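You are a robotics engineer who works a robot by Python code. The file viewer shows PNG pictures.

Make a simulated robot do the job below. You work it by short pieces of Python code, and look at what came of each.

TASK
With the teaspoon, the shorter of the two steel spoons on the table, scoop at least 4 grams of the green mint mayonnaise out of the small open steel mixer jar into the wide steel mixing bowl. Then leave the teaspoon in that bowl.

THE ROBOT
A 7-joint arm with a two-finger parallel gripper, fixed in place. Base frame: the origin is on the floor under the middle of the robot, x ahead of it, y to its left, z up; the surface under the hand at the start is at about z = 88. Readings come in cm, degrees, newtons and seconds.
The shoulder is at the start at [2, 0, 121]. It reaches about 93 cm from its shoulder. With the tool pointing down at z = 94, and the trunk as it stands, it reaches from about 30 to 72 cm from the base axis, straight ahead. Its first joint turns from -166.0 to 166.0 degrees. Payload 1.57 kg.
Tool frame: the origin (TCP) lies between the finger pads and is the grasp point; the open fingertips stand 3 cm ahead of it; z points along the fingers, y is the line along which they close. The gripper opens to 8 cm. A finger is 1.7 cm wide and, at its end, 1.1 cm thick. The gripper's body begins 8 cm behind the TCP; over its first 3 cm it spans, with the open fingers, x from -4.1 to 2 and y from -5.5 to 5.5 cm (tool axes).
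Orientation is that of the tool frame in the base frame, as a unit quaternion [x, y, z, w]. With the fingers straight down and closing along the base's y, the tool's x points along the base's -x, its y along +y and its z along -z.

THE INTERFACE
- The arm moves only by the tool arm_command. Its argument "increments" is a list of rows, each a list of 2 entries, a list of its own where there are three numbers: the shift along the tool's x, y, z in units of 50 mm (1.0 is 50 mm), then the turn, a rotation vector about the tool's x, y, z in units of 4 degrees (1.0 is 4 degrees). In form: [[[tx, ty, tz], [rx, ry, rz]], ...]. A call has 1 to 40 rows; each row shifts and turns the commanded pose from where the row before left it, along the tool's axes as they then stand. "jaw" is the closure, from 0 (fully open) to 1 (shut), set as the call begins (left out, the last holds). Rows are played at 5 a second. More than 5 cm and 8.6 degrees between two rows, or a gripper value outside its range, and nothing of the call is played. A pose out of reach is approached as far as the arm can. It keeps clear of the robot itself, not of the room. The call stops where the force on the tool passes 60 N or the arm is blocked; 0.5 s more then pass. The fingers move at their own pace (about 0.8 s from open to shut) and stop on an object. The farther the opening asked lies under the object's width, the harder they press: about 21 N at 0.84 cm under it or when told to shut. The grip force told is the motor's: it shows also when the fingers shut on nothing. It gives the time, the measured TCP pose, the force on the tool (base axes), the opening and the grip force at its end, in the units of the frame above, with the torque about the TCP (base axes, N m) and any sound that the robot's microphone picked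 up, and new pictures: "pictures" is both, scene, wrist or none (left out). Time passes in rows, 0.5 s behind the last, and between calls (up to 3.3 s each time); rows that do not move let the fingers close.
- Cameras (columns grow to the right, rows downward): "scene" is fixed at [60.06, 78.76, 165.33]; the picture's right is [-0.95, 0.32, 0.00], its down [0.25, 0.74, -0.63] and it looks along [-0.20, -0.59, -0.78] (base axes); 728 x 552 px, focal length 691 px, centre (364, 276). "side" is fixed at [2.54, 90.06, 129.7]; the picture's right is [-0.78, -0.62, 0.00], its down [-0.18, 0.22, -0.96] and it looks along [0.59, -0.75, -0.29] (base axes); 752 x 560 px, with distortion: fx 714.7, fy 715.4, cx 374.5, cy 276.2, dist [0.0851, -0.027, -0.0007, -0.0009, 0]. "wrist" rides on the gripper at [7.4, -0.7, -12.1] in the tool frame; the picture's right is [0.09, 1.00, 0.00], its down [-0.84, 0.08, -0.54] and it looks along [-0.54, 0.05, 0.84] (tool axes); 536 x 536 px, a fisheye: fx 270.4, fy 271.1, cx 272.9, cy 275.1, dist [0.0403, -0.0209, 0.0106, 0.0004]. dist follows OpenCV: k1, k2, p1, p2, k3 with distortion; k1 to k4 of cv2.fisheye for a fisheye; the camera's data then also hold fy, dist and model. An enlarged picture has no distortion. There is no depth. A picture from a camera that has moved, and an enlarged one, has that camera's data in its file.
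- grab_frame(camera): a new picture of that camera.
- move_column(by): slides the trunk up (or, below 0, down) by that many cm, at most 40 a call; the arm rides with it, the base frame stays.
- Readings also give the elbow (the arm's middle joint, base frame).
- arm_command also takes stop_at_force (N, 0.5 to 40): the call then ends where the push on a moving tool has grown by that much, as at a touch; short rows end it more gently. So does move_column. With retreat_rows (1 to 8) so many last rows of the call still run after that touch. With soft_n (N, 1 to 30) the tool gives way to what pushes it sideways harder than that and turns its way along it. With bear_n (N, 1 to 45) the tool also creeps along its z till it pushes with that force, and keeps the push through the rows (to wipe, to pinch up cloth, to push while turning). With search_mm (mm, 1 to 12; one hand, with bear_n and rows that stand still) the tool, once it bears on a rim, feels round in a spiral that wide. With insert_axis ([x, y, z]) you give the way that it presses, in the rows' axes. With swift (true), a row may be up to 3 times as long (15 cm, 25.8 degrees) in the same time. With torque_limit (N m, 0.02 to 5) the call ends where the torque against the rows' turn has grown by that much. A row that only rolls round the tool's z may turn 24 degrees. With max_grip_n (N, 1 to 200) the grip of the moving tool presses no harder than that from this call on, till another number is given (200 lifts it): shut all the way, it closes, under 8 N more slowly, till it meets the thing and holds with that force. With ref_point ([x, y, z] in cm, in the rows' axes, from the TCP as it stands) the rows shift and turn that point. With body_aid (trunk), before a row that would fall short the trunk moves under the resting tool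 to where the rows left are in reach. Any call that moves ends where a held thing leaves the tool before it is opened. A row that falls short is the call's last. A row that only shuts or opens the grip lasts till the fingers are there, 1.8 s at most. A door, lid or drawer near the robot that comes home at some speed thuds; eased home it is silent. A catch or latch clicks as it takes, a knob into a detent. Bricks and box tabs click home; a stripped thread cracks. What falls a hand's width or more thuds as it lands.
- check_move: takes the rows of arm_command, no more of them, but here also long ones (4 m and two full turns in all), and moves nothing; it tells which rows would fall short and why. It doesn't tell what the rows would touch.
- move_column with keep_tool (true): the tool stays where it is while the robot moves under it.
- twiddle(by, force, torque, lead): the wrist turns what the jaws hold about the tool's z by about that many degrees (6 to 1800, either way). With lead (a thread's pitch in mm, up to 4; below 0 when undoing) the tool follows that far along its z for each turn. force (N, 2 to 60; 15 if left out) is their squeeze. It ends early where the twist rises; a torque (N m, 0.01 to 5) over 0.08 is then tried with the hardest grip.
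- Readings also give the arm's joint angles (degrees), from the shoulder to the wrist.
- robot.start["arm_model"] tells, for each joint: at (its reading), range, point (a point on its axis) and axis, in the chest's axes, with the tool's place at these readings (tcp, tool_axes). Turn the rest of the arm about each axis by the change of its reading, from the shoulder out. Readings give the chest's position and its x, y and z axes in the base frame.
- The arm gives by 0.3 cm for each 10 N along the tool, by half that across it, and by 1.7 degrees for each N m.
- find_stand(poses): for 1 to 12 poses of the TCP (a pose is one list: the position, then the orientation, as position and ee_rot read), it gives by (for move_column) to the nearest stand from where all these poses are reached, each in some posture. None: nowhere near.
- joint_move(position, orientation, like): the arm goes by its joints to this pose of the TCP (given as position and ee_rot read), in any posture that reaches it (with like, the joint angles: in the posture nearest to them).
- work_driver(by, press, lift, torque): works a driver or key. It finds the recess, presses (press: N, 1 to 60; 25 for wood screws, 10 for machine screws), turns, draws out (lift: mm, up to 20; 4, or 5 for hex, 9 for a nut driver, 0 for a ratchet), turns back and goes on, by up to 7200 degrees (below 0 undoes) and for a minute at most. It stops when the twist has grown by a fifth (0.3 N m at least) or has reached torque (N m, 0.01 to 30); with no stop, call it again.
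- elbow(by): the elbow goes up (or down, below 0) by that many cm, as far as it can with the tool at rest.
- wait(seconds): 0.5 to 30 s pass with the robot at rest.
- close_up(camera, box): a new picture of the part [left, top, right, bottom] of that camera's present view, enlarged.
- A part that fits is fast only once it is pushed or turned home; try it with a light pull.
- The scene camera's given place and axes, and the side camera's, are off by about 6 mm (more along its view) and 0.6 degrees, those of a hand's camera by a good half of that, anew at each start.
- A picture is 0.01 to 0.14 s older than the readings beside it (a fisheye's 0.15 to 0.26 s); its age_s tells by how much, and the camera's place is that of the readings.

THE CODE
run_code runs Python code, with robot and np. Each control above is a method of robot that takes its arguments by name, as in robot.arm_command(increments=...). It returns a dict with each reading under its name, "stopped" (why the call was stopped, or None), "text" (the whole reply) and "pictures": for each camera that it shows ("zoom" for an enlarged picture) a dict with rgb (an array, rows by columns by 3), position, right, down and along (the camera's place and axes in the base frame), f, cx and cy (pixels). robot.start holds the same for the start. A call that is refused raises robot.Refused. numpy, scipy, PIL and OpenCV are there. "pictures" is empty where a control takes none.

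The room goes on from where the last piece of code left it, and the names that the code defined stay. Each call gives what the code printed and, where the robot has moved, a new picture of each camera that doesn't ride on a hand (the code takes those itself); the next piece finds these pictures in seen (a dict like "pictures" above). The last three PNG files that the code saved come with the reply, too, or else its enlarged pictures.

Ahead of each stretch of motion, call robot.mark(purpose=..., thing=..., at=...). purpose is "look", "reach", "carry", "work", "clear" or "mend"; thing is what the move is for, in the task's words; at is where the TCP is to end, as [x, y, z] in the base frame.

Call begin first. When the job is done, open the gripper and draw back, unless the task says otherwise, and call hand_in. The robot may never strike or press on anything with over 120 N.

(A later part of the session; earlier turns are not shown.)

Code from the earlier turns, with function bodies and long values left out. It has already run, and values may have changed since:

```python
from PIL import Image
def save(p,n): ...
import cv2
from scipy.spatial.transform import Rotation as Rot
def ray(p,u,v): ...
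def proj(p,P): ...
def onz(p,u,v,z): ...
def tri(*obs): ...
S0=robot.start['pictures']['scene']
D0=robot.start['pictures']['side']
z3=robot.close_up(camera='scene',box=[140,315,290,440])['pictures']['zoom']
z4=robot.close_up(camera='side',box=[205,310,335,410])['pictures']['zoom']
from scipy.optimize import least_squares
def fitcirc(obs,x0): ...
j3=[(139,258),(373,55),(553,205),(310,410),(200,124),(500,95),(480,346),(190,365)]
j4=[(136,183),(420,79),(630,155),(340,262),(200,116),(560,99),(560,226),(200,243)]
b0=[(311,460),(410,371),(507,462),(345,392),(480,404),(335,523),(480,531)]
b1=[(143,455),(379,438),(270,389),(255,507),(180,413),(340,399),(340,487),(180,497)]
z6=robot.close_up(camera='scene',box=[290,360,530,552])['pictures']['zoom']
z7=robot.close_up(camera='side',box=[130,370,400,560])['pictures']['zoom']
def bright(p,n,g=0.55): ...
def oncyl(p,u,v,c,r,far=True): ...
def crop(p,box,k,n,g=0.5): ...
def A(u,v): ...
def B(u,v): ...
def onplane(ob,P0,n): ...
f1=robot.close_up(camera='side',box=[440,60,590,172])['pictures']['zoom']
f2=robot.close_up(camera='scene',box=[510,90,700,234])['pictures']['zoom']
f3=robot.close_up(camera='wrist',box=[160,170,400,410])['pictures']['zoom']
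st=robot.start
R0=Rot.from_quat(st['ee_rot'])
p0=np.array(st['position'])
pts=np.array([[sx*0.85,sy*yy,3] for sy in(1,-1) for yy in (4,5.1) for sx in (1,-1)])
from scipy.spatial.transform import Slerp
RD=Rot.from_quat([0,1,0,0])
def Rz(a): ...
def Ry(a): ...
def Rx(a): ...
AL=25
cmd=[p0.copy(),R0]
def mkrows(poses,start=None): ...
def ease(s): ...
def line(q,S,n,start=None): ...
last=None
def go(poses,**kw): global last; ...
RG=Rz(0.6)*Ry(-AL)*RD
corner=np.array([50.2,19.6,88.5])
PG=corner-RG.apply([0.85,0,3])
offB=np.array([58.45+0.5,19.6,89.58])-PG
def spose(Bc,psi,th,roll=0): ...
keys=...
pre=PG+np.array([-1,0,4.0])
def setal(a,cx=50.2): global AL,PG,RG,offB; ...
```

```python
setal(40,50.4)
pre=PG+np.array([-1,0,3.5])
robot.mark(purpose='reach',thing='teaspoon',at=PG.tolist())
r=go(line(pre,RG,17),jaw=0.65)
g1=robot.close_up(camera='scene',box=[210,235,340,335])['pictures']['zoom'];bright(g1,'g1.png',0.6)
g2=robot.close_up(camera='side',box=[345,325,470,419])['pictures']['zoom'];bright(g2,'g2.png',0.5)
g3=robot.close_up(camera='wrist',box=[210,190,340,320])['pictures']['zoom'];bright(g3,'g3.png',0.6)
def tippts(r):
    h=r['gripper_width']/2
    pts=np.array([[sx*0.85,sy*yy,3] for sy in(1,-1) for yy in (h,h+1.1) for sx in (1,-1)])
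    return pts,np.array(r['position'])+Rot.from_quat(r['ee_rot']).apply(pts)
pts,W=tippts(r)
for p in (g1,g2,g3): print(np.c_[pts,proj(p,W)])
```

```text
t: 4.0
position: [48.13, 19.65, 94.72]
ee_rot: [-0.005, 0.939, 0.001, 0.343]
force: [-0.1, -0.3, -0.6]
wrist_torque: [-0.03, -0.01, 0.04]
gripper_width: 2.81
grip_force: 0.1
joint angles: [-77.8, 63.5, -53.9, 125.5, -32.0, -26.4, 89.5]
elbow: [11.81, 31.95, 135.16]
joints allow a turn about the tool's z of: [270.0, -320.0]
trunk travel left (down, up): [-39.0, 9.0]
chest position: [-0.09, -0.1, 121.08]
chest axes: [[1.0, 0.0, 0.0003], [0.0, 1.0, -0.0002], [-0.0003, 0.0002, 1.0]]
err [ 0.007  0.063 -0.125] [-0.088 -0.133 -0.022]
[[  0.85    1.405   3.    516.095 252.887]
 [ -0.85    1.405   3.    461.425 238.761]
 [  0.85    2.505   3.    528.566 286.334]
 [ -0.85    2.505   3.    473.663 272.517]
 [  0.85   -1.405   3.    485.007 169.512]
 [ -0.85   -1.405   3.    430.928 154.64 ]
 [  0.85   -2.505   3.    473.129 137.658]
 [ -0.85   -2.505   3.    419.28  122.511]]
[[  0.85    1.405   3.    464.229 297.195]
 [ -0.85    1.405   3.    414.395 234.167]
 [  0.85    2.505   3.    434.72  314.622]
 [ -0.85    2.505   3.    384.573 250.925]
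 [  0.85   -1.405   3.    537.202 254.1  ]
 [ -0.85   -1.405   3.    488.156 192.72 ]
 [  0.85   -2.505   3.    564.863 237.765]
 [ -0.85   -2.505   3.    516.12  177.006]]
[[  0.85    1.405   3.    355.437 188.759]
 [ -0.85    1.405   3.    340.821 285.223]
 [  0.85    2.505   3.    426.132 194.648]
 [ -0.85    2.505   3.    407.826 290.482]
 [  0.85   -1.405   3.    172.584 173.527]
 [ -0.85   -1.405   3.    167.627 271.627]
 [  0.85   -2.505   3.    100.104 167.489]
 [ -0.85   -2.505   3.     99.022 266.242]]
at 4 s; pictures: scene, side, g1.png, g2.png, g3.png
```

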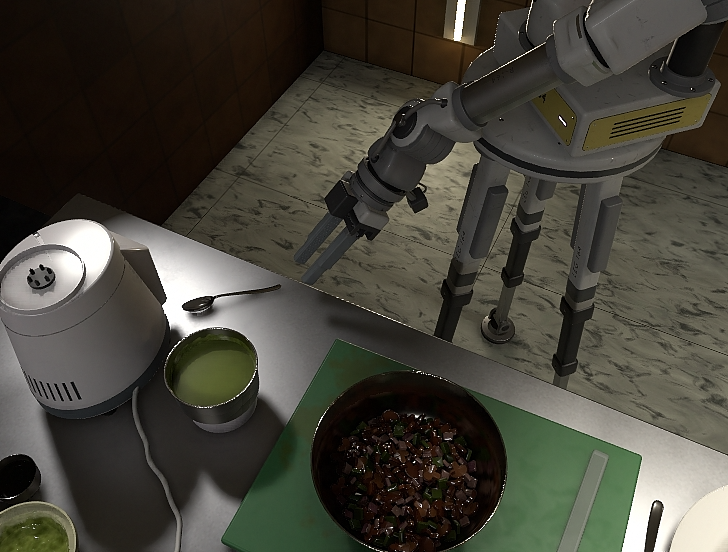

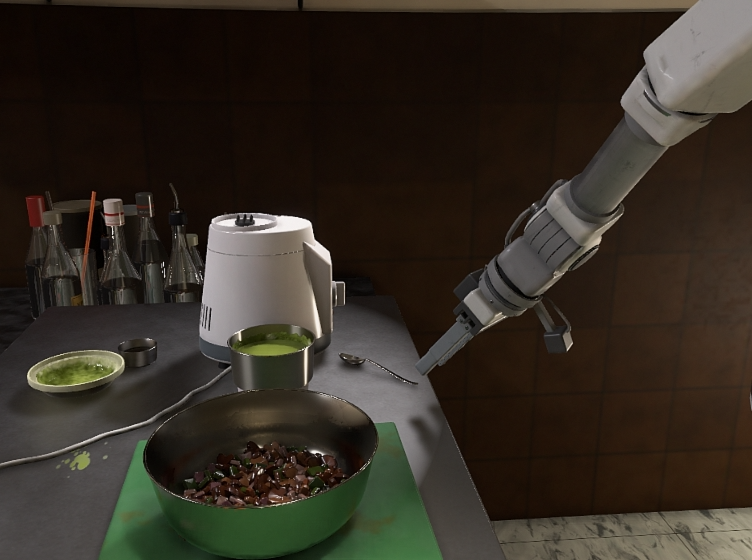

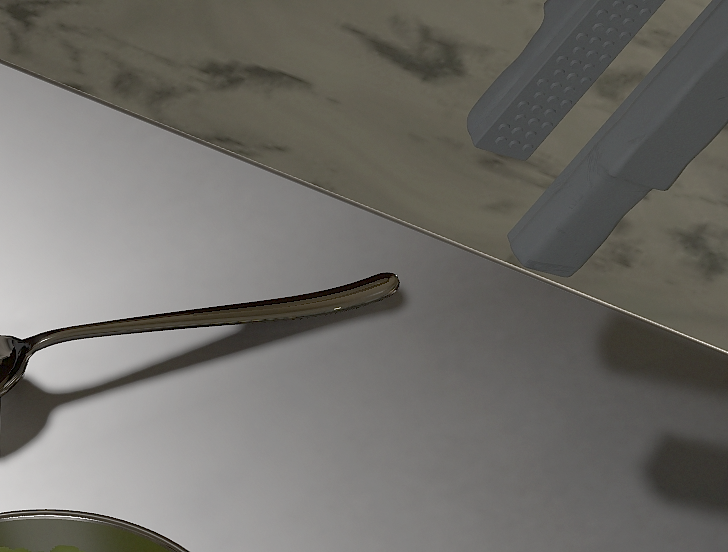

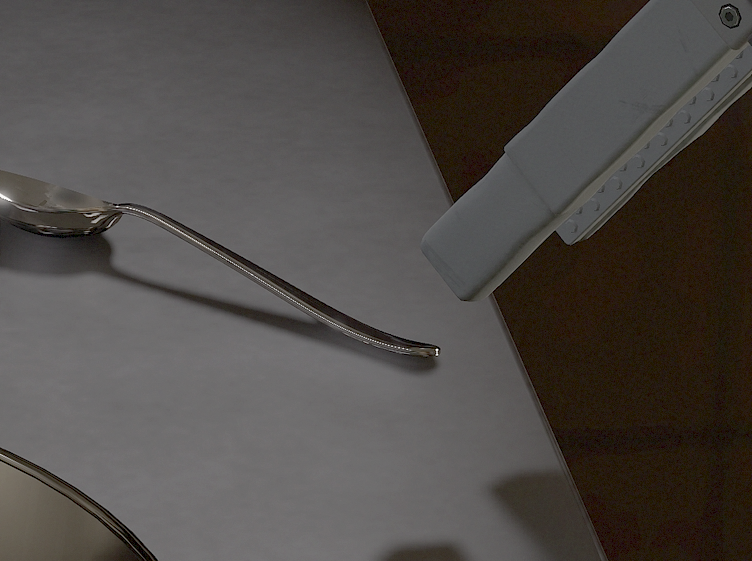

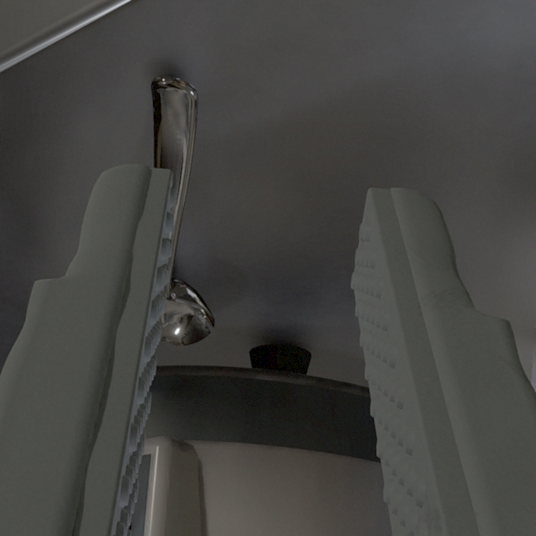

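```python
h1=robot.close_up(camera='scene',box=[172,255,292,345])['pictures']['zoom']
h2=robot.close_up(camera='side',box=[320,322,440,412])['pictures']['zoom']
crop(h1,(40,130,690,380),2,'za.png');crop(h2,(90,150,690,430),2,'zb.png')
w1=robot.grab_frame(camera='wrist')['pictures']['wrist'];crop(w1,(0,0,536,536),2,'w1.png',0.8)
for k,o in (('scene',S0),('side',D0)):
    d=np.abs(cv2.GaussianBlur(seen[k]['rgb'].astype(float),(5,5),0)-cv2.GaussianBlur(o['rgb'].astype(float),(5,5),0)).max(2)>22
    n,l,stt,c=cv2.connectedComponentsWithStats(d.astype(np.uint8));print(k,stt[stt[:,4]>25])
print('finger corner',tri((g1,526,161),(g2,569,246)),W[4])
print('finger corner',tri((g1,572,277),(g2,465,302)),W[2])
```

```text
scene [[     0      0    728    552 373511]
 [   541      0    187    115  10258]
 [   575     15      5     20     61]
 [   460     36     95     96   2024]
 [   535     70      6      8     37]
 [   549     72      8      9     44]
 [   434     81     26     31    383]
 [   659     81      6      8     26]
 [   666     81     13      8     71]
 [   544     85      9      7     30]
 [   453     92      5      8     35]
 [   297    101    175    173  10829]
 [   578    108      8     26     66]
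 [   642    113     38     11    143]
 [   462    114     19     26    120]
 [   559    118      8      9     34]
 [   626    122     49     43    949]
 [   614    156     40     40    264]
 [   621    207     11      6     52]
 [   306    275     13      8     56]
 [   181    283    136     41   2282]
 [   322    291     14      7     35]
 [   330    318     37     14    240]]
side [[     0      0    752    560 379006]
 [   464      0     40    153   4999]
 [   491      0     13      7     74]
 [   539      0     34     12    335]
 [   420      0    332    374  30970]
 [   529     12     40    131   3758]
 [   337    353     91     42   1125]
 [   436    396     11      5     33]
 [   428    405     14     15    155]
 [   408    416     28     38    628]]
finger corner (array([48.423, 18.682, 92.44 ]), [0.08, 0.08]) [49.428 18.254 91.881]
finger corner (array([48.368, 22.672, 92.578]), [0.09, 0.09]) [49.389 22.163 91.875]
at 4 s; pictures: za.png, zb.png, w1.png
```

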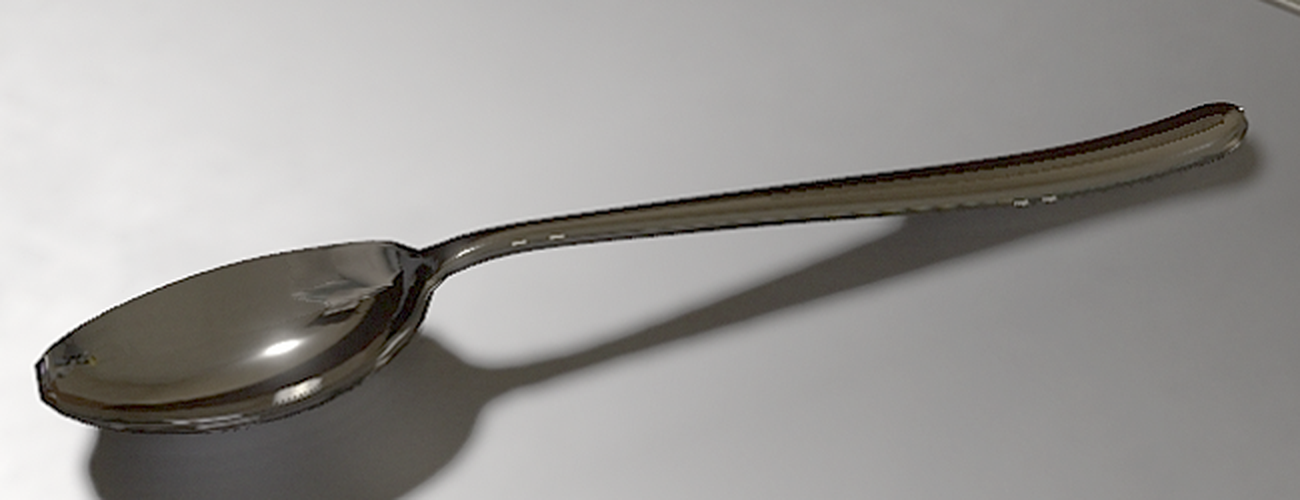

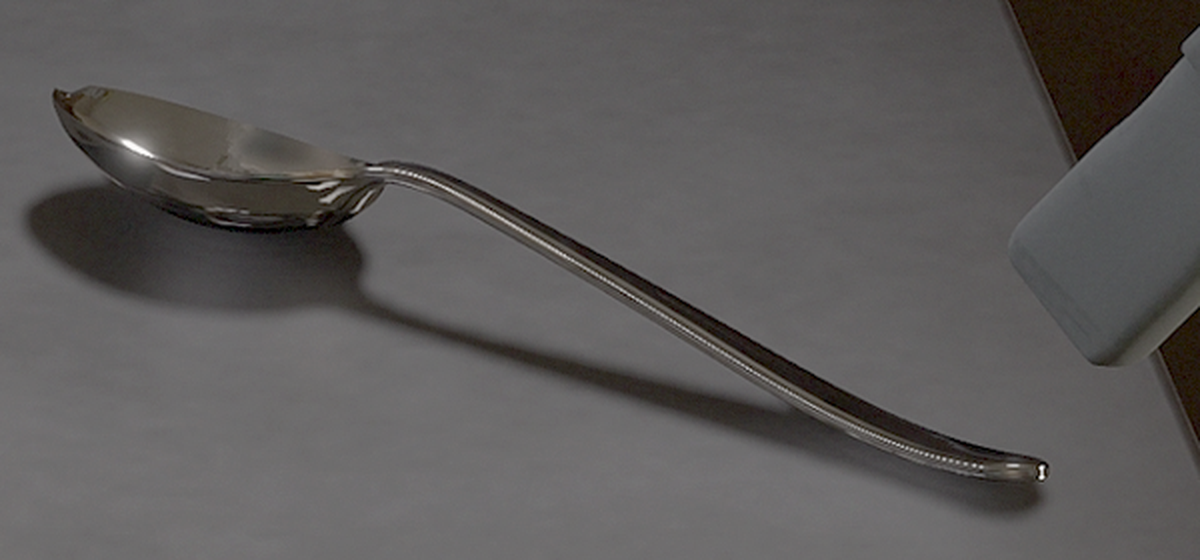

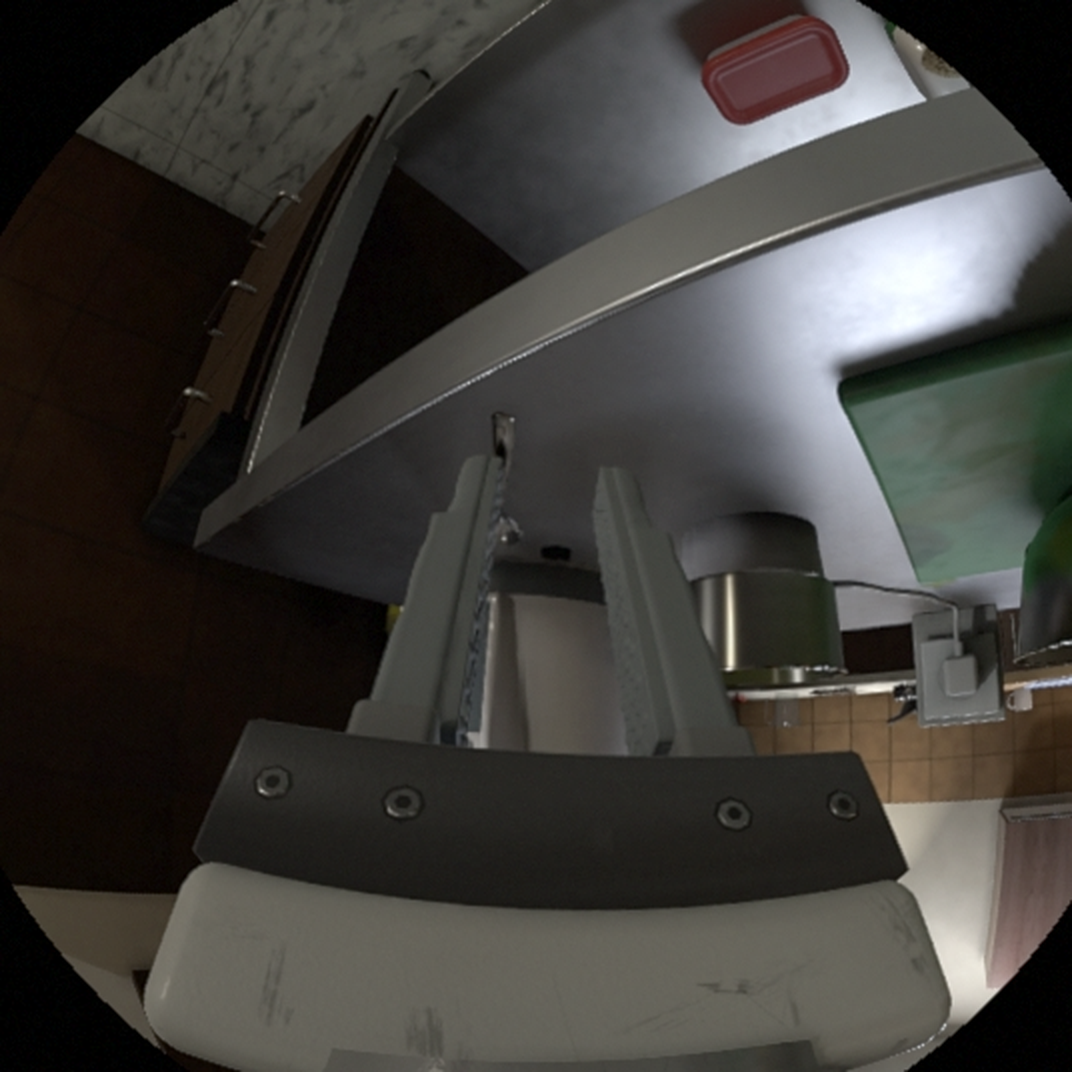

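```python
def A2(u,v): return (h1,40+u/2,130+v/2)
def B2(u,v): return (h2,90+u/2,150+v/2)
r1=r
def T(rr,pt): return np.array(rr['position'])+Rot.from_quat(rr['ee_rot']).apply(pt)
known=[((f1,550,409.5),T(st,[.85,-4.03,3])),((f1,449,402),T(st,[-.85,-4.03,3])),((f1,281,461),T(st,[.85,4.03,3])),
       ((f2,257,207),T(st,[.85,-4.03,3])),((f2,193,222),T(st,[-.85,-4.03,3])),
       ((g1,526,162),T(r1,[.85,-1.45,3])),((g1,473,147),T(r1,[-.85,-1.45,3])),((g1,506,235),T(r1,[-.85,1.45,3])),
       ((g2,569,247),T(r1,[.85,-1.45,3]))]
pairs=[(A(47,358),B(62,85)),(A(452,250),B(405,168)),(A(1233,88),B(1136,483)),((S0,337,339),(D0,394,423)),((S0,40,274),(D0,245,217)),
       (A2(38,378),B2(62,92)),(A2(1247,118),B2(1046,468))]
def isscene(p): return abs(p['position'][0]-60.06)<1e-3
def isside(p): return abs(p['position'][0]-2.54)<1e-3
def adj(p,x):
    if isscene(p): y=x[:6]
    elif isside(p): y=x[6:12]
    else: return p
    Q=Rot.from_rotvec(np.radians(y[3:]));q=dict(p);q['position']=np.array(p['position'])+y[:3]
    for k in('right','down','along'): q[k]=Q.apply(np.array(p[k]))
    return q
def calib():
    def res(x):
        r=list(x/np.array([.5,.5,.5,.45,.45,.45]*2))
        for (p,u,v),P in known:
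            o,d=ray(adj(p,x),u,v);r+=list(np.cross(P-o,d)/0.07)
        for a,b in pairs:
            o,d=ray(adj(a[0],x),*a[1:]);o2,d2=ray(adj(b[0],x),*b[1:]);n=np.cross(d,d2);r.append((o-o2)@n/np.linalg.norm(n)/0.15)
        return np.array(r)
    s=least_squares(res,np.zeros(12));print(s.x,np.abs(s.fun[12:]).max());return s.x
CX=calib()
def C(ob): return (adj(ob[0],CX),)+tuple(ob[1:])
def ctri(*obs): return tri(*[C(o) for o in obs])
tip=ctri(A2(38,378),B2(62,92));neck=ctri(A2(440,262),B2(375,172));end=ctri(A2(1247,118),B2(1046,468))
print(tip,neck,end)
print('end w/ wrist',ctri(A2(1247,118),B2(1046,468),(g3,175,82)))
print('shadow',ctri(A2(495,383),B2(365,306)),ctri(A(505,372),B(385,316)))
ax=tip[0]-end[0];ax[2]=0;ax/=np.linalg.norm(ax);nn=np.array([-ax[1],ax[0],0]);print(ax,np.degrees(np.arctan2(ax[1],ax[0])))
# handle centre line by two-view curve matching
ca=np.array([(440,262),(500,241),(600,225),(700,212),(800,203),(900,193),(1000,181),(1100,165),(1170,146),(1247,118)],float)
cb=np.array([(375,172),(420,177),(460,194),(520,226),(600,272),(700,332),(800,394),(900,441),(970,463),(1046,468)],float)
tb=np.linspace(375,1046,500);cbb=np.c_[tb,np.interp(tb,cb[:,0],cb[:,1])]
for uv in ca:
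    print(onplane(C(A2(*uv)),tip[0],nn))
for uv in cb:
    print('B',onplane(C(B2(*uv)),tip[0],nn))
h3=robot.close_up(camera='side',box=[320,322,440,412])['pictures']['zoom'];crop(h3,(90,150,690,430),2,'zb.png')
print('jar',fitcirc([(adj(z3,CX),j3),(adj(z4,CX),j4)],[64,33,97,5]))
print('bowl',fitcirc([(adj(S0,CX),b0),(adj(D0,CX),b1)],[46,50,97,10]))
```

```text
[ 0.277 -0.097  0.205  0.067 -0.294  0.393  0.073  0.123  0.162  0.098
  0.147  0.372] 1.5839656062834253
(array([66.988, 17.92 , 88.994]), [0.07, 0.07]) (array([62.352, 17.855, 89.199]), [0.03, 0.03]) (array([53.007, 17.948, 88.283]), [0.04, 0.04])
end w/ wrist (array([52.985, 17.968, 88.244]), [0.04, 0.08, 0.09])
shadow (array([62.061, 18.532, 87.795]), [0.08, 0.08]) (array([56.911, 20.135, 87.813]), [0.05, 0.05])
[ 1.    -0.002  0.   ] -0.1163515732602206
[62.336 17.929 89.332]
[61.63  17.93  89.434]
[60.506 17.933 89.268]
[59.381 17.935 89.047]
[58.258 17.937 88.752]
[57.122 17.94  88.473]
[55.971 17.942 88.227]
[54.801 17.944 88.053]
[53.962 17.946 88.073]
[53.024 17.948 88.226]
B [62.321 17.929 89.214]
B [61.661 17.93  89.333]
B [61.079 17.932 89.285]
B [60.213 17.933 89.134]
B [59.071 17.936 88.895]
B [57.663 17.938 88.57 ]
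B [56.275 17.941 88.226]
B [54.911 17.944 88.065]
B [53.972 17.946 88.082]
B [52.969 17.948 88.321]
jar (array([64.386, 33.408, 96.64 ,  5.389]), np.float64(0.07828712034962194))
bowl (array([46.648, 51.095, 96.938, 10.284]), np.float64(0.10222055825246804))
at 4 s; pictures: zb.png
```

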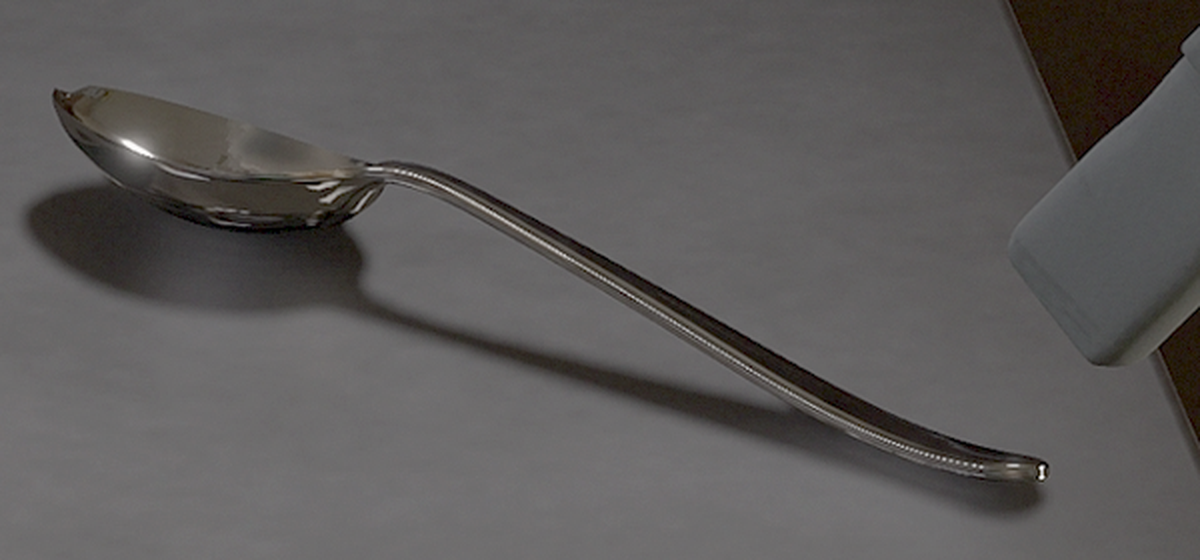

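```python
RG=Ry(-AL)*RD
PG=np.array([56.6,17.92,88.05])-RG.apply([0.85,0,3])
def bez(ctrl,S,n,start=None,e=ease):
    p,R=start if start else cmd
    sl=Slerp([0,1],Rot.concatenate([R,S]));out=[]
    for i in range(1,n+1):
        s=e(i/n);P=[np.array(p,float)]+[np.array(c,float) for c in ctrl]
        while len(P)>1: P=[a+(b-a)*s for a,b in zip(P[:-1],P[1:])]
        out.append((P[0],sl(s)))
    return out
robot.mark(purpose='reach',thing='teaspoon',at=PG.tolist())
r=go(bez([PG+[-1.5,0,3.0],PG],RG,9))
g1=robot.close_up(camera='scene',box=[172,255,292,345])['pictures']['zoom'];bright(g1,'g1.png',0.6)
g2=robot.close_up(camera='side',box=[320,322,440,412])['pictures']['zoom'];bright(g2,'g2.png',0.5)
g3=robot.close_up(camera='wrist',box=[230,170,320,260])['pictures']['zoom'];bright(g3,'g3.png',0.6)
print(T(r,[.85,0,3]))
```

```text
t: 6.2
position: [55.33, 17.93, 90.79]
ee_rot: [0.0, 0.94, 0.0, 0.342]
force: [0.1, 0.3, 0.2]
wrist_torque: [-0.01, 0.0, -0.01]
gripper_width: 2.81
grip_force: 0.0
joint angles: [-65.6, 70.5, -50.5, 112.3, -34.9, -26.2, 91.1]
elbow: [18.92, 30.61, 130.99]
joints allow a turn about the tool's z of: [270.0, -160.0]
trunk travel left (down, up): [-39.0, 9.0]
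chest position: [-0.06, -0.12, 121.09]
chest axes: [[1.0, 0.0, 0.0001], [0.0, 1.0, 0.0], [-0.0001, 0.0, 1.0]]
err [ 0.007  0.01  -0.105] [ 0.     0.014 -0.   ]
[56.607 17.93  87.945]
at 6 s; pictures: scene, side, g1.png, g2.png, g3.png
```

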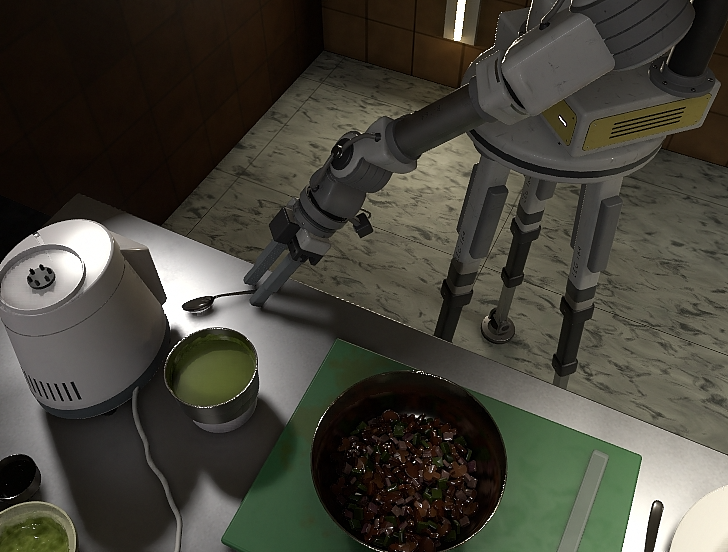

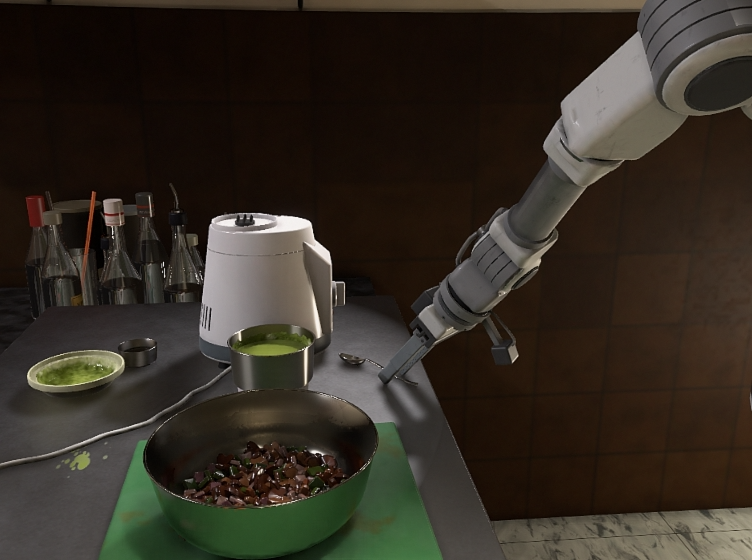

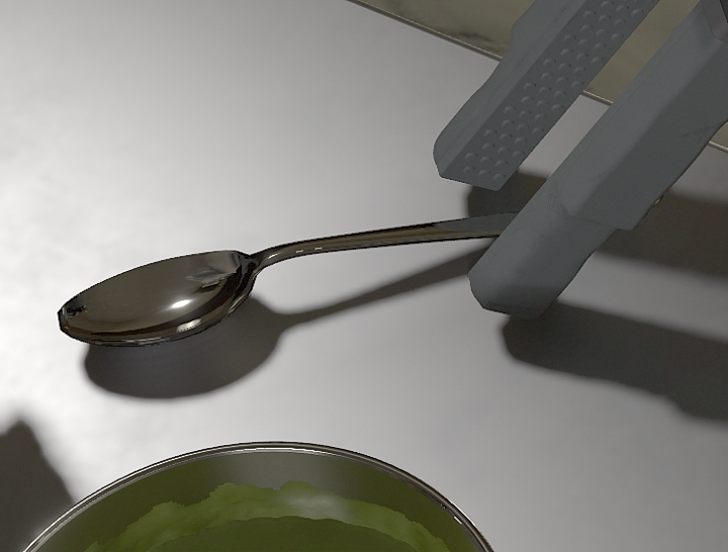

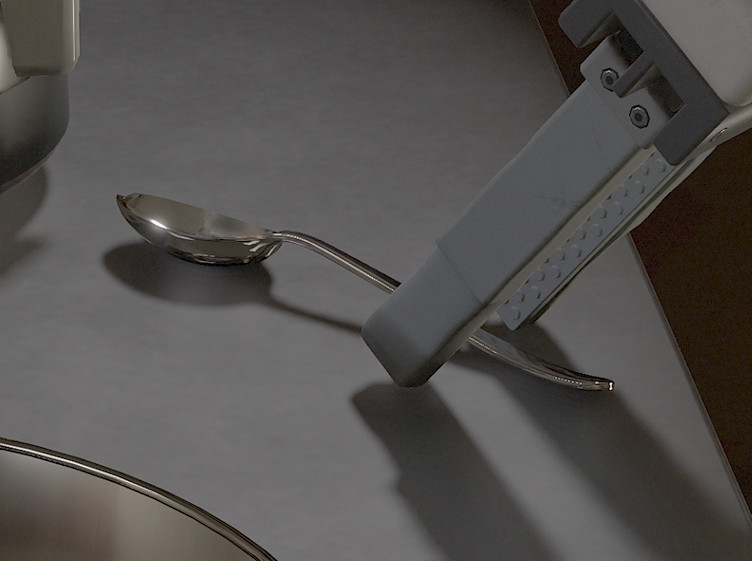

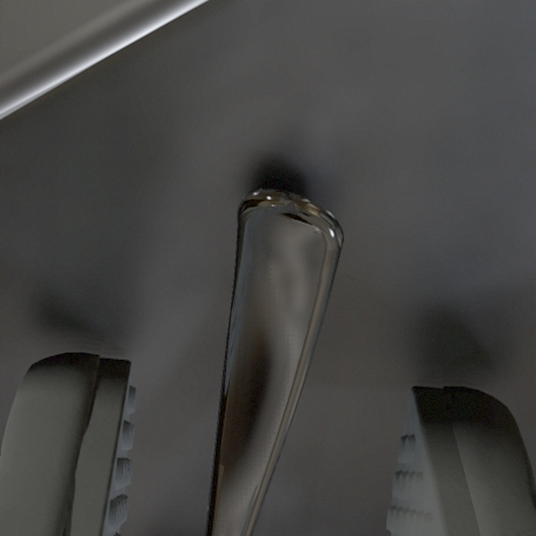

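```python
r=go([(cmd[0]+[0,0,-0.06],cmd[1])]*2,jaw=1.0)
g1=robot.close_up(camera='scene',box=[172,255,292,345])['pictures']['zoom'];bright(g1,'g1.png',0.6)
g2=robot.close_up(camera='side',box=[320,322,440,412])['pictures']['zoom'];bright(g2,'g2.png',0.5)
g3=robot.close_up(camera='wrist',box=[230,185,320,275])['pictures']['zoom'];bright(g3,'g3.png',0.6)
```

```text
t: 7.2
position: [55.34, 17.94, 90.79]
ee_rot: [0.001, 0.939, -0.001, 0.343]
force: [0.5, 0.9, 2.5]
wrist_torque: [-0.02, 0.01, 0.02]
gripper_width: 0.66
grip_force: 21.4
joint angles: [-65.6, 70.6, -50.5, 112.3, -34.8, -26.2, 91.0]
elbow: [18.67, 30.71, 130.91]
joints allow a turn about the tool's z of: [270.0, -160.0]
trunk travel left (down, up): [-39.0, 9.0]
chest position: [-0.07, -0.12, 121.09]
chest axes: [[1.0, 0.0, 0.0002], [0.0, 1.0, 0.0], [-0.0002, 0.0, 1.0]]
err [ 0.017  0.02  -0.045] [-0.069 -0.133 -0.147]
at 7 s; pictures: scene, side, g1.png, g2.png, g3.png
```

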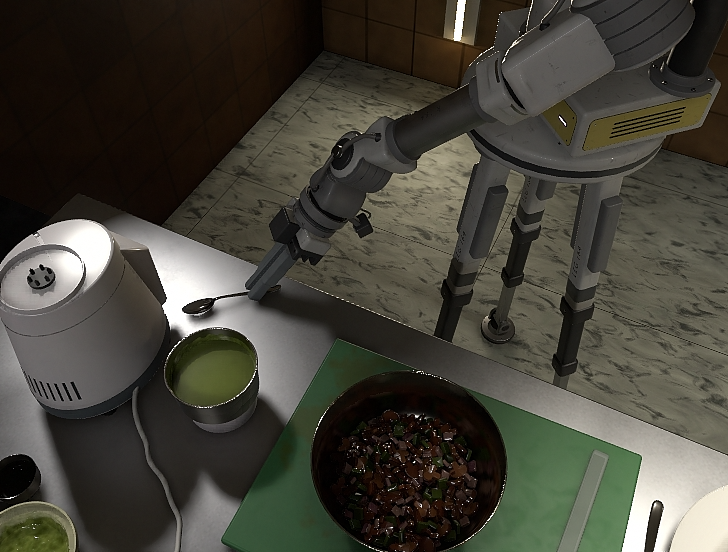

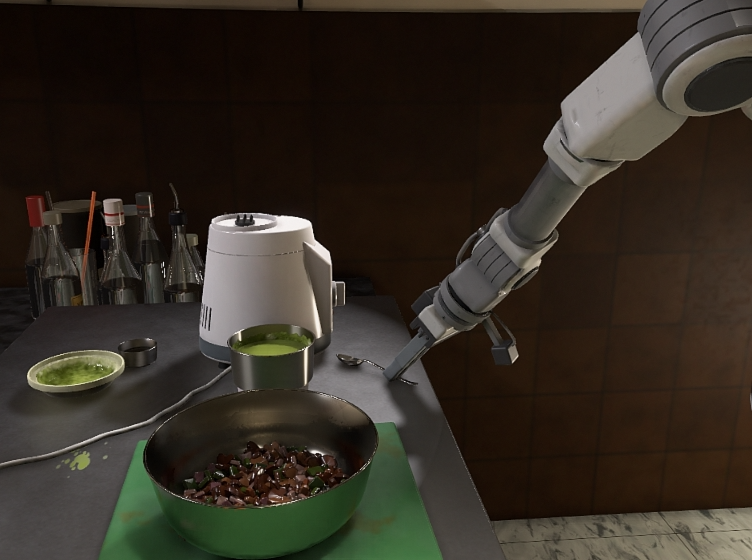

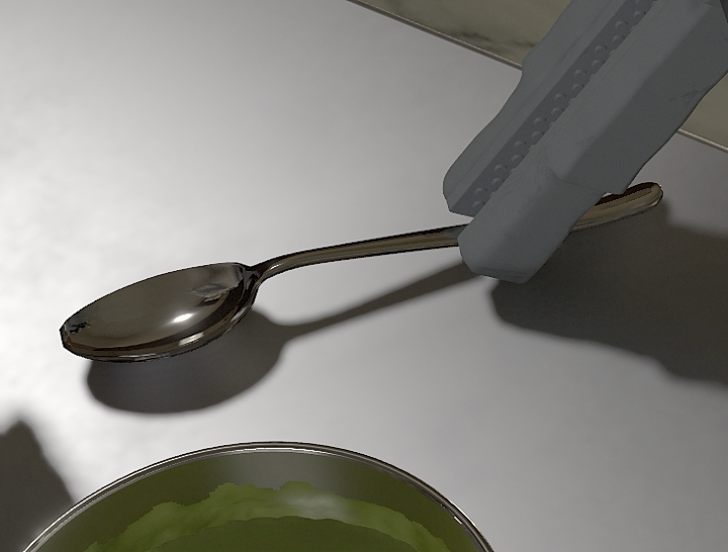

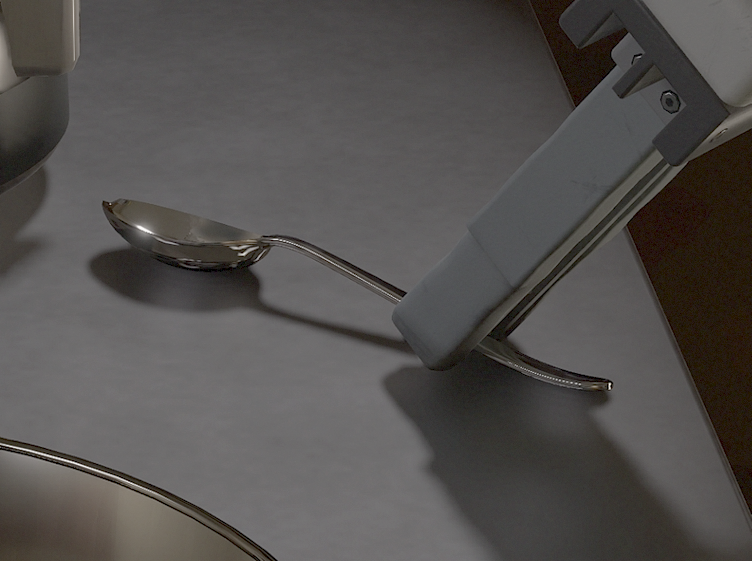

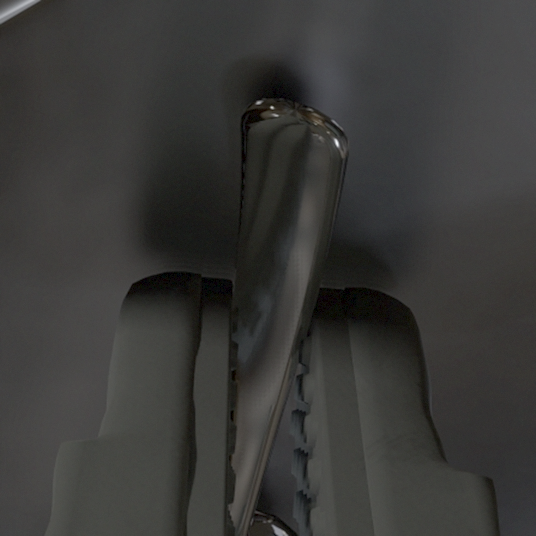

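```python
tt=np.linspace(0,2*np.pi,721)
def rimpts(sh): 
    return np.c_[sh[0]*np.cos(tt),sh[1]*np.sin(tt)*(1-sh[2]*np.cos(tt)),0*tt]
def SR(x): return Rz(x[3])*Ry(x[4])*Rx(x[5])
def fitrim(obs,x0,sh=None):
    def res(x):
        s=x[6:9] if sh is None else sh
        W=x[:3]+SR(x).apply(rimpts(s));out=[]
        for ob,side in obs:
            o,d=ray(*C(ob));Wk=W[:361] if side>0 else (W[360:] if side<0 else W[:1])
            q=Wk-o;q=q-np.outer(q@d,d)
            if side==0: out+=list(q[0]*1.5);continue
            a,b=q[:-1],q[1:];e=b-a;u=np.clip(-(a*e).sum(1)/((e*e).sum(1)+1e-12),0,1);dd=a+u[:,None]*e
            i=np.argmin((dd*dd).sum(1));out.append(np.linalg.norm(dd[i])*np.sign(np.cross(e[i],dd[i])@d))
        return np.array(out)
    s=least_squares(res,x0);return s.x,np.abs(s.fun).max()
o1=[(A(47,358),0),(B(62,85),0)]+[(A(*u),-1) for u in [(70,313),(130,266),(200,230),(290,208),(360,208),(420,228)]]+[(A(*u),1) for u in [(390,350),(320,395),(230,415),(150,412),(80,393)]]+[(B(*u),-1) for u in [(100,65),(150,64),(220,73),(300,93),(380,122)]]+[(B(*u),1) for u in [(100,155),(170,192),(250,205),(320,197)]]
print(fitrim(o1,[59.5,19.4,89,0,0,-5,2.3,1.4,0]))
o2=[(A2(38,378),0),(B2(62,92),0)]+[(A2(*u),-1) for u in [(100,320),(200,276),(300,248),(380,240)]]+[(A2(*u),1) for u in [(425,290),(390,350),(320,393),(230,413),(130,418)]]+[(B2(*u),-1) for u in [(100,86),(180,105),(260,128),(340,153)]]+[(B2(*u),1) for u in [(100,135),(170,168),(250,181),(320,181)]]
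x2,e=fitrim(o2,[64.7,18,89,0,0,10,2.3,1.4,0]);print(x2,e)
o3=[((g1,61,338),0),((g2,106,203),0)]+[((g1,)+u,-1) for u in [(100,300),(150,278),(200,266),(235,262)]]+[((g1,)+u,1) for u in [(252,295),(232,323),(195,344),(150,355),(100,357)]]+[((g2,)+u,-1) for u in [(125,199),(170,210),(210,220),(245,231)]]+[((g2,)+u,1) for u in [(130,226),(165,240),(205,246),(240,245)]]
x3,e=fitrim(o3,[64.7,18,89,0,0,10,2.3,1.4,0]);print(x3,e)
print('end',ctri((g1,662,193),(g2,611,385),(g3,297,112)))
print('panel',ctri((S0,148,248),(D0,325,262)),ctri((S0,166,301),(D0,327,332)),ctri((S0,40,274),(D0,245,217)))
JC=np.array([64.39,33.41])
print('level',oncyl(adj(z3,CX),380,109,JC,5.1),oncyl(adj(z4,CX),420,165,JC,5.1))
print('steel bottom',oncyl(adj(z3,CX),350,483,JC,5.1,False),oncyl(adj(z4,CX),230,447,JC,5.1,False))
print('contents',ctri((z6,331,203),(z7,514,316)),ctri((z6,305,157),(z7,552,285)),ctri((z6,206,473),(z7,168,345)))
rg=r
```

```text
(array([59.634, 19.332, 88.96 ,  1.007, -0.392, -3.976,  2.277,  1.288,
        0.122]), np.float64(0.13004554823695713))
[64.788 17.953 88.978 -1.125  0.269 14.298  2.212  1.372  0.241] 0.09889399632483882
[64.827 18.366 88.959  1.339  0.449 14.727  2.208  1.441  0.206] 0.13687685724388668
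end (array([53.054, 17.912, 88.137]), [0.06, 0.11, 0.08])
panel (array([ 68.303,  19.043, 102.902]), [0.17, 0.17]) (array([68.523, 18.81 , 92.213]), [0.05, 0.05]) (array([ 78.837,  24.263, 108.606]), [0.06, 0.06])
level [62.961 28.514 94.379] [67.551 29.408 94.6  ]
steel bottom [66.01  38.246 92.027] [64.109 38.502 91.794]
contents (array([45.595, 45.648, 91.447]), [0.08, 0.08]) (array([45.9  , 43.371, 91.468]), [0.06, 0.06]) (array([53.67 , 54.296, 91.327]), [0.01, 0.01])
at 7 s; pictures: none, as the robot has not moved
```

```python
from scipy.interpolate import CubicSpline,PchipInterpolator
def setgrip(x,rr):
    global Gp,GR
    S=SR(x);Gp=S.inv().apply(np.array(rr['position'])-x[:3]);GR=S.inv()*Rot.from_quat(rr['ee_rot'])
xs=np.array([64.78,18.36,88.96,1.6,0.3,14.5]);setgrip(xs,rg)
SAG=np.array([0,0,0.1])
def sp(x):
    x=np.array(x,float);S=SR(x);return x[:3]+S.apply(Gp)+SAG,S*GR
hs=np.array([(-2.4,.23),(-3.1,.4),(-4.3,.25),(-5.5,0),(-6.5,-.25),(-7.6,-.52),(-8.8,-.77),(-9.9,-.92),(-10.8,-.9),(-11.75,-.72)])[::-1]
hx=np.linspace(-11.75,-2.4,60);HP=np.c_[hx,0*hx,np.interp(hx,hs[:,0],hs[:,1])-0.15]
BP=np.array([[2.35*np.cos(a)*np.cos(b),1.45*np.sin(a)*np.cos(b),-1.17*np.sin(b)] for a in np.linspace(0,2*np.pi,25) for b in np.linspace(0,np.pi/2,10)])
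FP=np.array([[x,y,z] for x in np.linspace(-.85,.85,5) for y in (-1.4,0,1.4) for z in np.linspace(-8,3,45)])
BD=np.array([[x,y,z] for x in (-4.1,-1,2) for y in (-5.5,0,5.5) for z in (-8,-11,-16)]+[[7.4+a,-.7+b,-12.1+c] for a in(-2.5,2.5) for b in (-2.5,2.5) for c in (-2.5,1.5)])
BC=np.array([46.65,51.1]);MC=np.array([78.84,24.26])
def wall(W,c,r0,r1,zt):
    rr=np.hypot(*(W[:,:2]-c).T);dr=np.maximum(np.maximum(r0-rr,rr-r1),0);dz=np.maximum(W[:,2]-zt,0);return np.hypot(dr,dz).min()
def clear(x):
    x=np.array(x,float);S=SR(x);q,R=sp(x);q=q-SAG
    b=x[:3]+S.apply(BP);h=x[:3]+S.apply(HP);f=q+R.apply(FP);bd=q+R.apply(BD);al=np.vstack([b,h,f,bd])
    rm=np.hypot(*(al[:,:2]-MC).T)-np.interp(al[:,2],[88,93,108.5],[10.6,10.6,8.2]);mx=np.hypot(np.maximum(rm,0),np.maximum(al[:,2]-109,0)).min()
    return np.array([wall(b,JC,5.05,5.4,96.7),wall(h,JC,5.05,5.4,96.7),wall(f,JC,5.05,5.4,96.7),b[:,2].min(),min(mx,wall(al,np.array([68.4,18.9]),0,0,103)),wall(np.vstack([b,h,f]),BC,9.6,10.35,97),wall(bd,BC,9.6,10.35,97)])
def bezx(P,s):
    P=[np.array(c,float) for c in P]
    while len(P)>1: P=[a+(b-a)*s for a,b in zip(P[:-1],P[1:])]
    return P[0]
PSI=38;hd=np.array([np.cos(np.radians(PSI)),np.sin(np.radians(PSI))])
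def J(u,z,th,roll=0): return np.r_[JC+u*hd,z,PSI,th,roll]
K0=J(-1.2,99.0,42)
ctrl=[xs,[61.5,18.4,97,3,1,13],[58.5,25,103,25,20,3],J(-1.6,102,40),K0]
lift=[bezx(ctrl,ease(i/16)) for i in range(1,17)]
for x in lift: print(x,clear(x))
print(robot.check_move(increments=mkrows([sp(x) for x in lift]))['text'])
rows=np.array(mkrows([sp(x) for x in lift]));print(np.linalg.norm(rows,axis=2).max(0)*[5,4])
```

```text
[64.633 18.367 89.32   1.678  0.345 14.426] [ 8.212  9.886 10.156 88.131  1.492 21.511 17.332]
[64.222 18.438 90.318  2.06   0.618 14.153] [ 8.141  9.895 10.315 89.13   1.869 21.489 17.336]
[63.605 18.692 91.809  3.078  1.439 13.559] [ 7.902  9.801 10.49  90.623  2.45  21.483 17.353]
[62.872 19.257 93.616  5.056  3.153 12.542] [ 7.357  9.5   10.584 92.43   3.24  21.377 17.551]
[62.138 20.222 95.542  8.145  5.988 11.082] [ 6.455  8.902 10.489 94.342  4.182 21.072 17.998]
[61.535 21.602 97.382 12.252  9.969  9.264] [ 5.157  8.039 10.256 96.153  5.214 20.499 18.66 ]
[61.172 23.331 98.953 17.059 14.901  7.261] [ 3.892  7.272 10.113 97.667  5.712 19.622 19.388]
[ 61.109  25.271 100.123  22.1    20.394   5.281] [ 2.989  6.653  9.939 98.757  6.074 18.079 19.931]
[ 61.336  27.237 100.822  26.873  25.946   3.521] [ 2.701  6.187  9.653 99.357  6.345 16.654 20.118]
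[ 61.774  29.039 101.062  30.955  31.047   2.113] [ 2.881  5.873  9.251 99.489  6.508 15.469 19.93 ]
[ 62.3    30.519 100.917  34.078  35.278   1.111] [ 3.205  5.668  8.771 99.263  6.555 14.56  19.506]
[ 62.786  31.587 100.512  36.172  38.402   0.489] [ 3.444  5.427  8.25  98.789  6.532 13.942 18.97 ]
[63.144 32.238 99.99  37.35  40.402  0.164] [ 3.509  5.151  7.722 98.226  6.455 13.572 18.414]
[63.346 32.552 99.492 37.857 41.463  0.034] [ 3.428  4.852  7.247 97.706  6.355 13.378 17.93 ]
[63.427 32.655 99.133 37.99  41.897  0.002] [ 3.294  4.599  6.906 97.339  6.282 13.298 17.597]
[63.444 32.671 99.    38.    42.     0.   ] [ 3.228  4.496  6.779 97.203  6.255 13.279 17.477]
every row is in reach
[2.625 8.095]
at 7 s; pictures: scene, side
```

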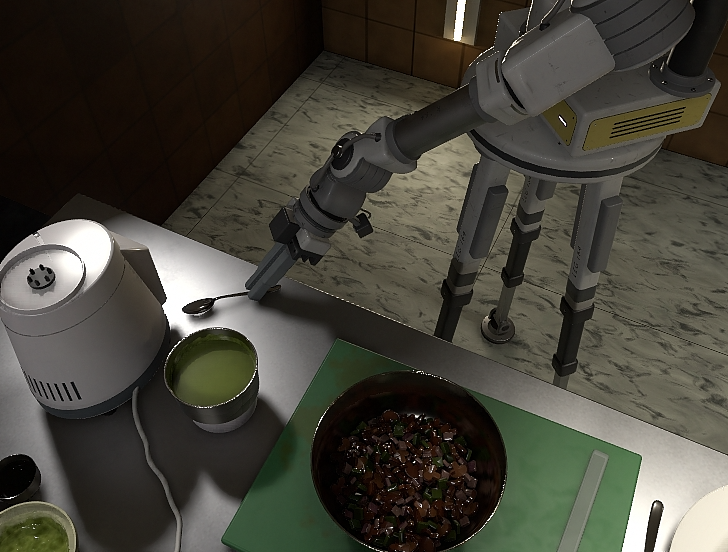

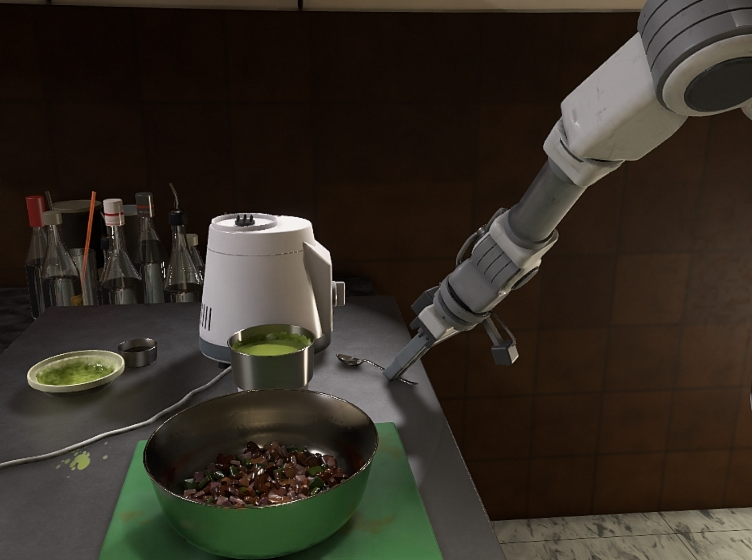

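```python
lift=[bezx(ctrl,ease(i/20)) for i in range(1,21)]
robot.mark(purpose='carry',thing='teaspoon',at=sp(K0)[0].tolist())
r=go([sp(x) for x in lift])
def spoon_now(rr):
    S=Rot.from_quat(rr['ee_rot'])*GR.inv();return np.array(rr['position'])-S.apply(Gp),S
def look(P,w=125,draw=True,names=('g1.png','g2.png'),g=0.55):
    out=[]
    for cam,base,n in (('scene',S0,names[0]),('side',D0,names[1])):
        u,v=proj(adj(base,CX),P)[0];H,Wd=base['rgb'].shape[:2];h=w*H/Wd
        u=np.clip(u,w/2,Wd-w/2);v=np.clip(v,h/2,H-h/2)
        p=robot.close_up(camera=cam,box=[int(u-w/2),int(v-h/2),int(u+w/2),int(v+h/2)])['pictures']['zoom']
        im=(255*(p['rgb']/255.)**g).astype(np.uint8).copy()
        if draw:
            c,S=spoon_now(last)
            for q in proj(adj(p,CX),c+S.apply(np.vstack([rimpts([2.25,1.4,0.18])[::30],HP[::6]+[0,0,.15]]))): cv2.circle(im,(int(round(q[0])),int(round(q[1]))),1,(255,0,0),-1)
        Image.fromarray(im).save(n);out.append(p)
    return out
g1,g2=look(K0[:3]+[-1,-1,1.5],w=140)
g3=robot.close_up(camera='wrist',box=[200,185,350,335])['pictures']['zoom'];bright(g3,'g3.png',0.6)
```

```text
t: 11.5
position: [58.63, 29.41, 106.68]
ee_rot: [-0.391, 0.914, -0.102, 0.026]
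force: [0.4, 0.1, -1.1]
wrist_torque: [-0.01, 0.02, 0.0]
gripper_width: 0.66
grip_force: 21.0
joint angles: [-56.8, 65.3, -57.9, 61.6, -138.6, -71.0, 143.4]
elbow: [22.8, 26.42, 134.42]
joints allow a turn about the tool's z of: [30.0, -320.0]
trunk travel left (down, up): [-39.0, 9.0]
chest position: [-0.04, -0.11, 121.11]
chest axes: [[1.0, 0.0, -0.0002], [0.0, 1.0, -0.0001], [0.0002, 0.0001, 1.0]]
err [-0.024  0.108 -0.058] [ 0.259 -0.229  0.041]
at 11 s; pictures: scene, side, g1.png, g2.png, g3.png
```

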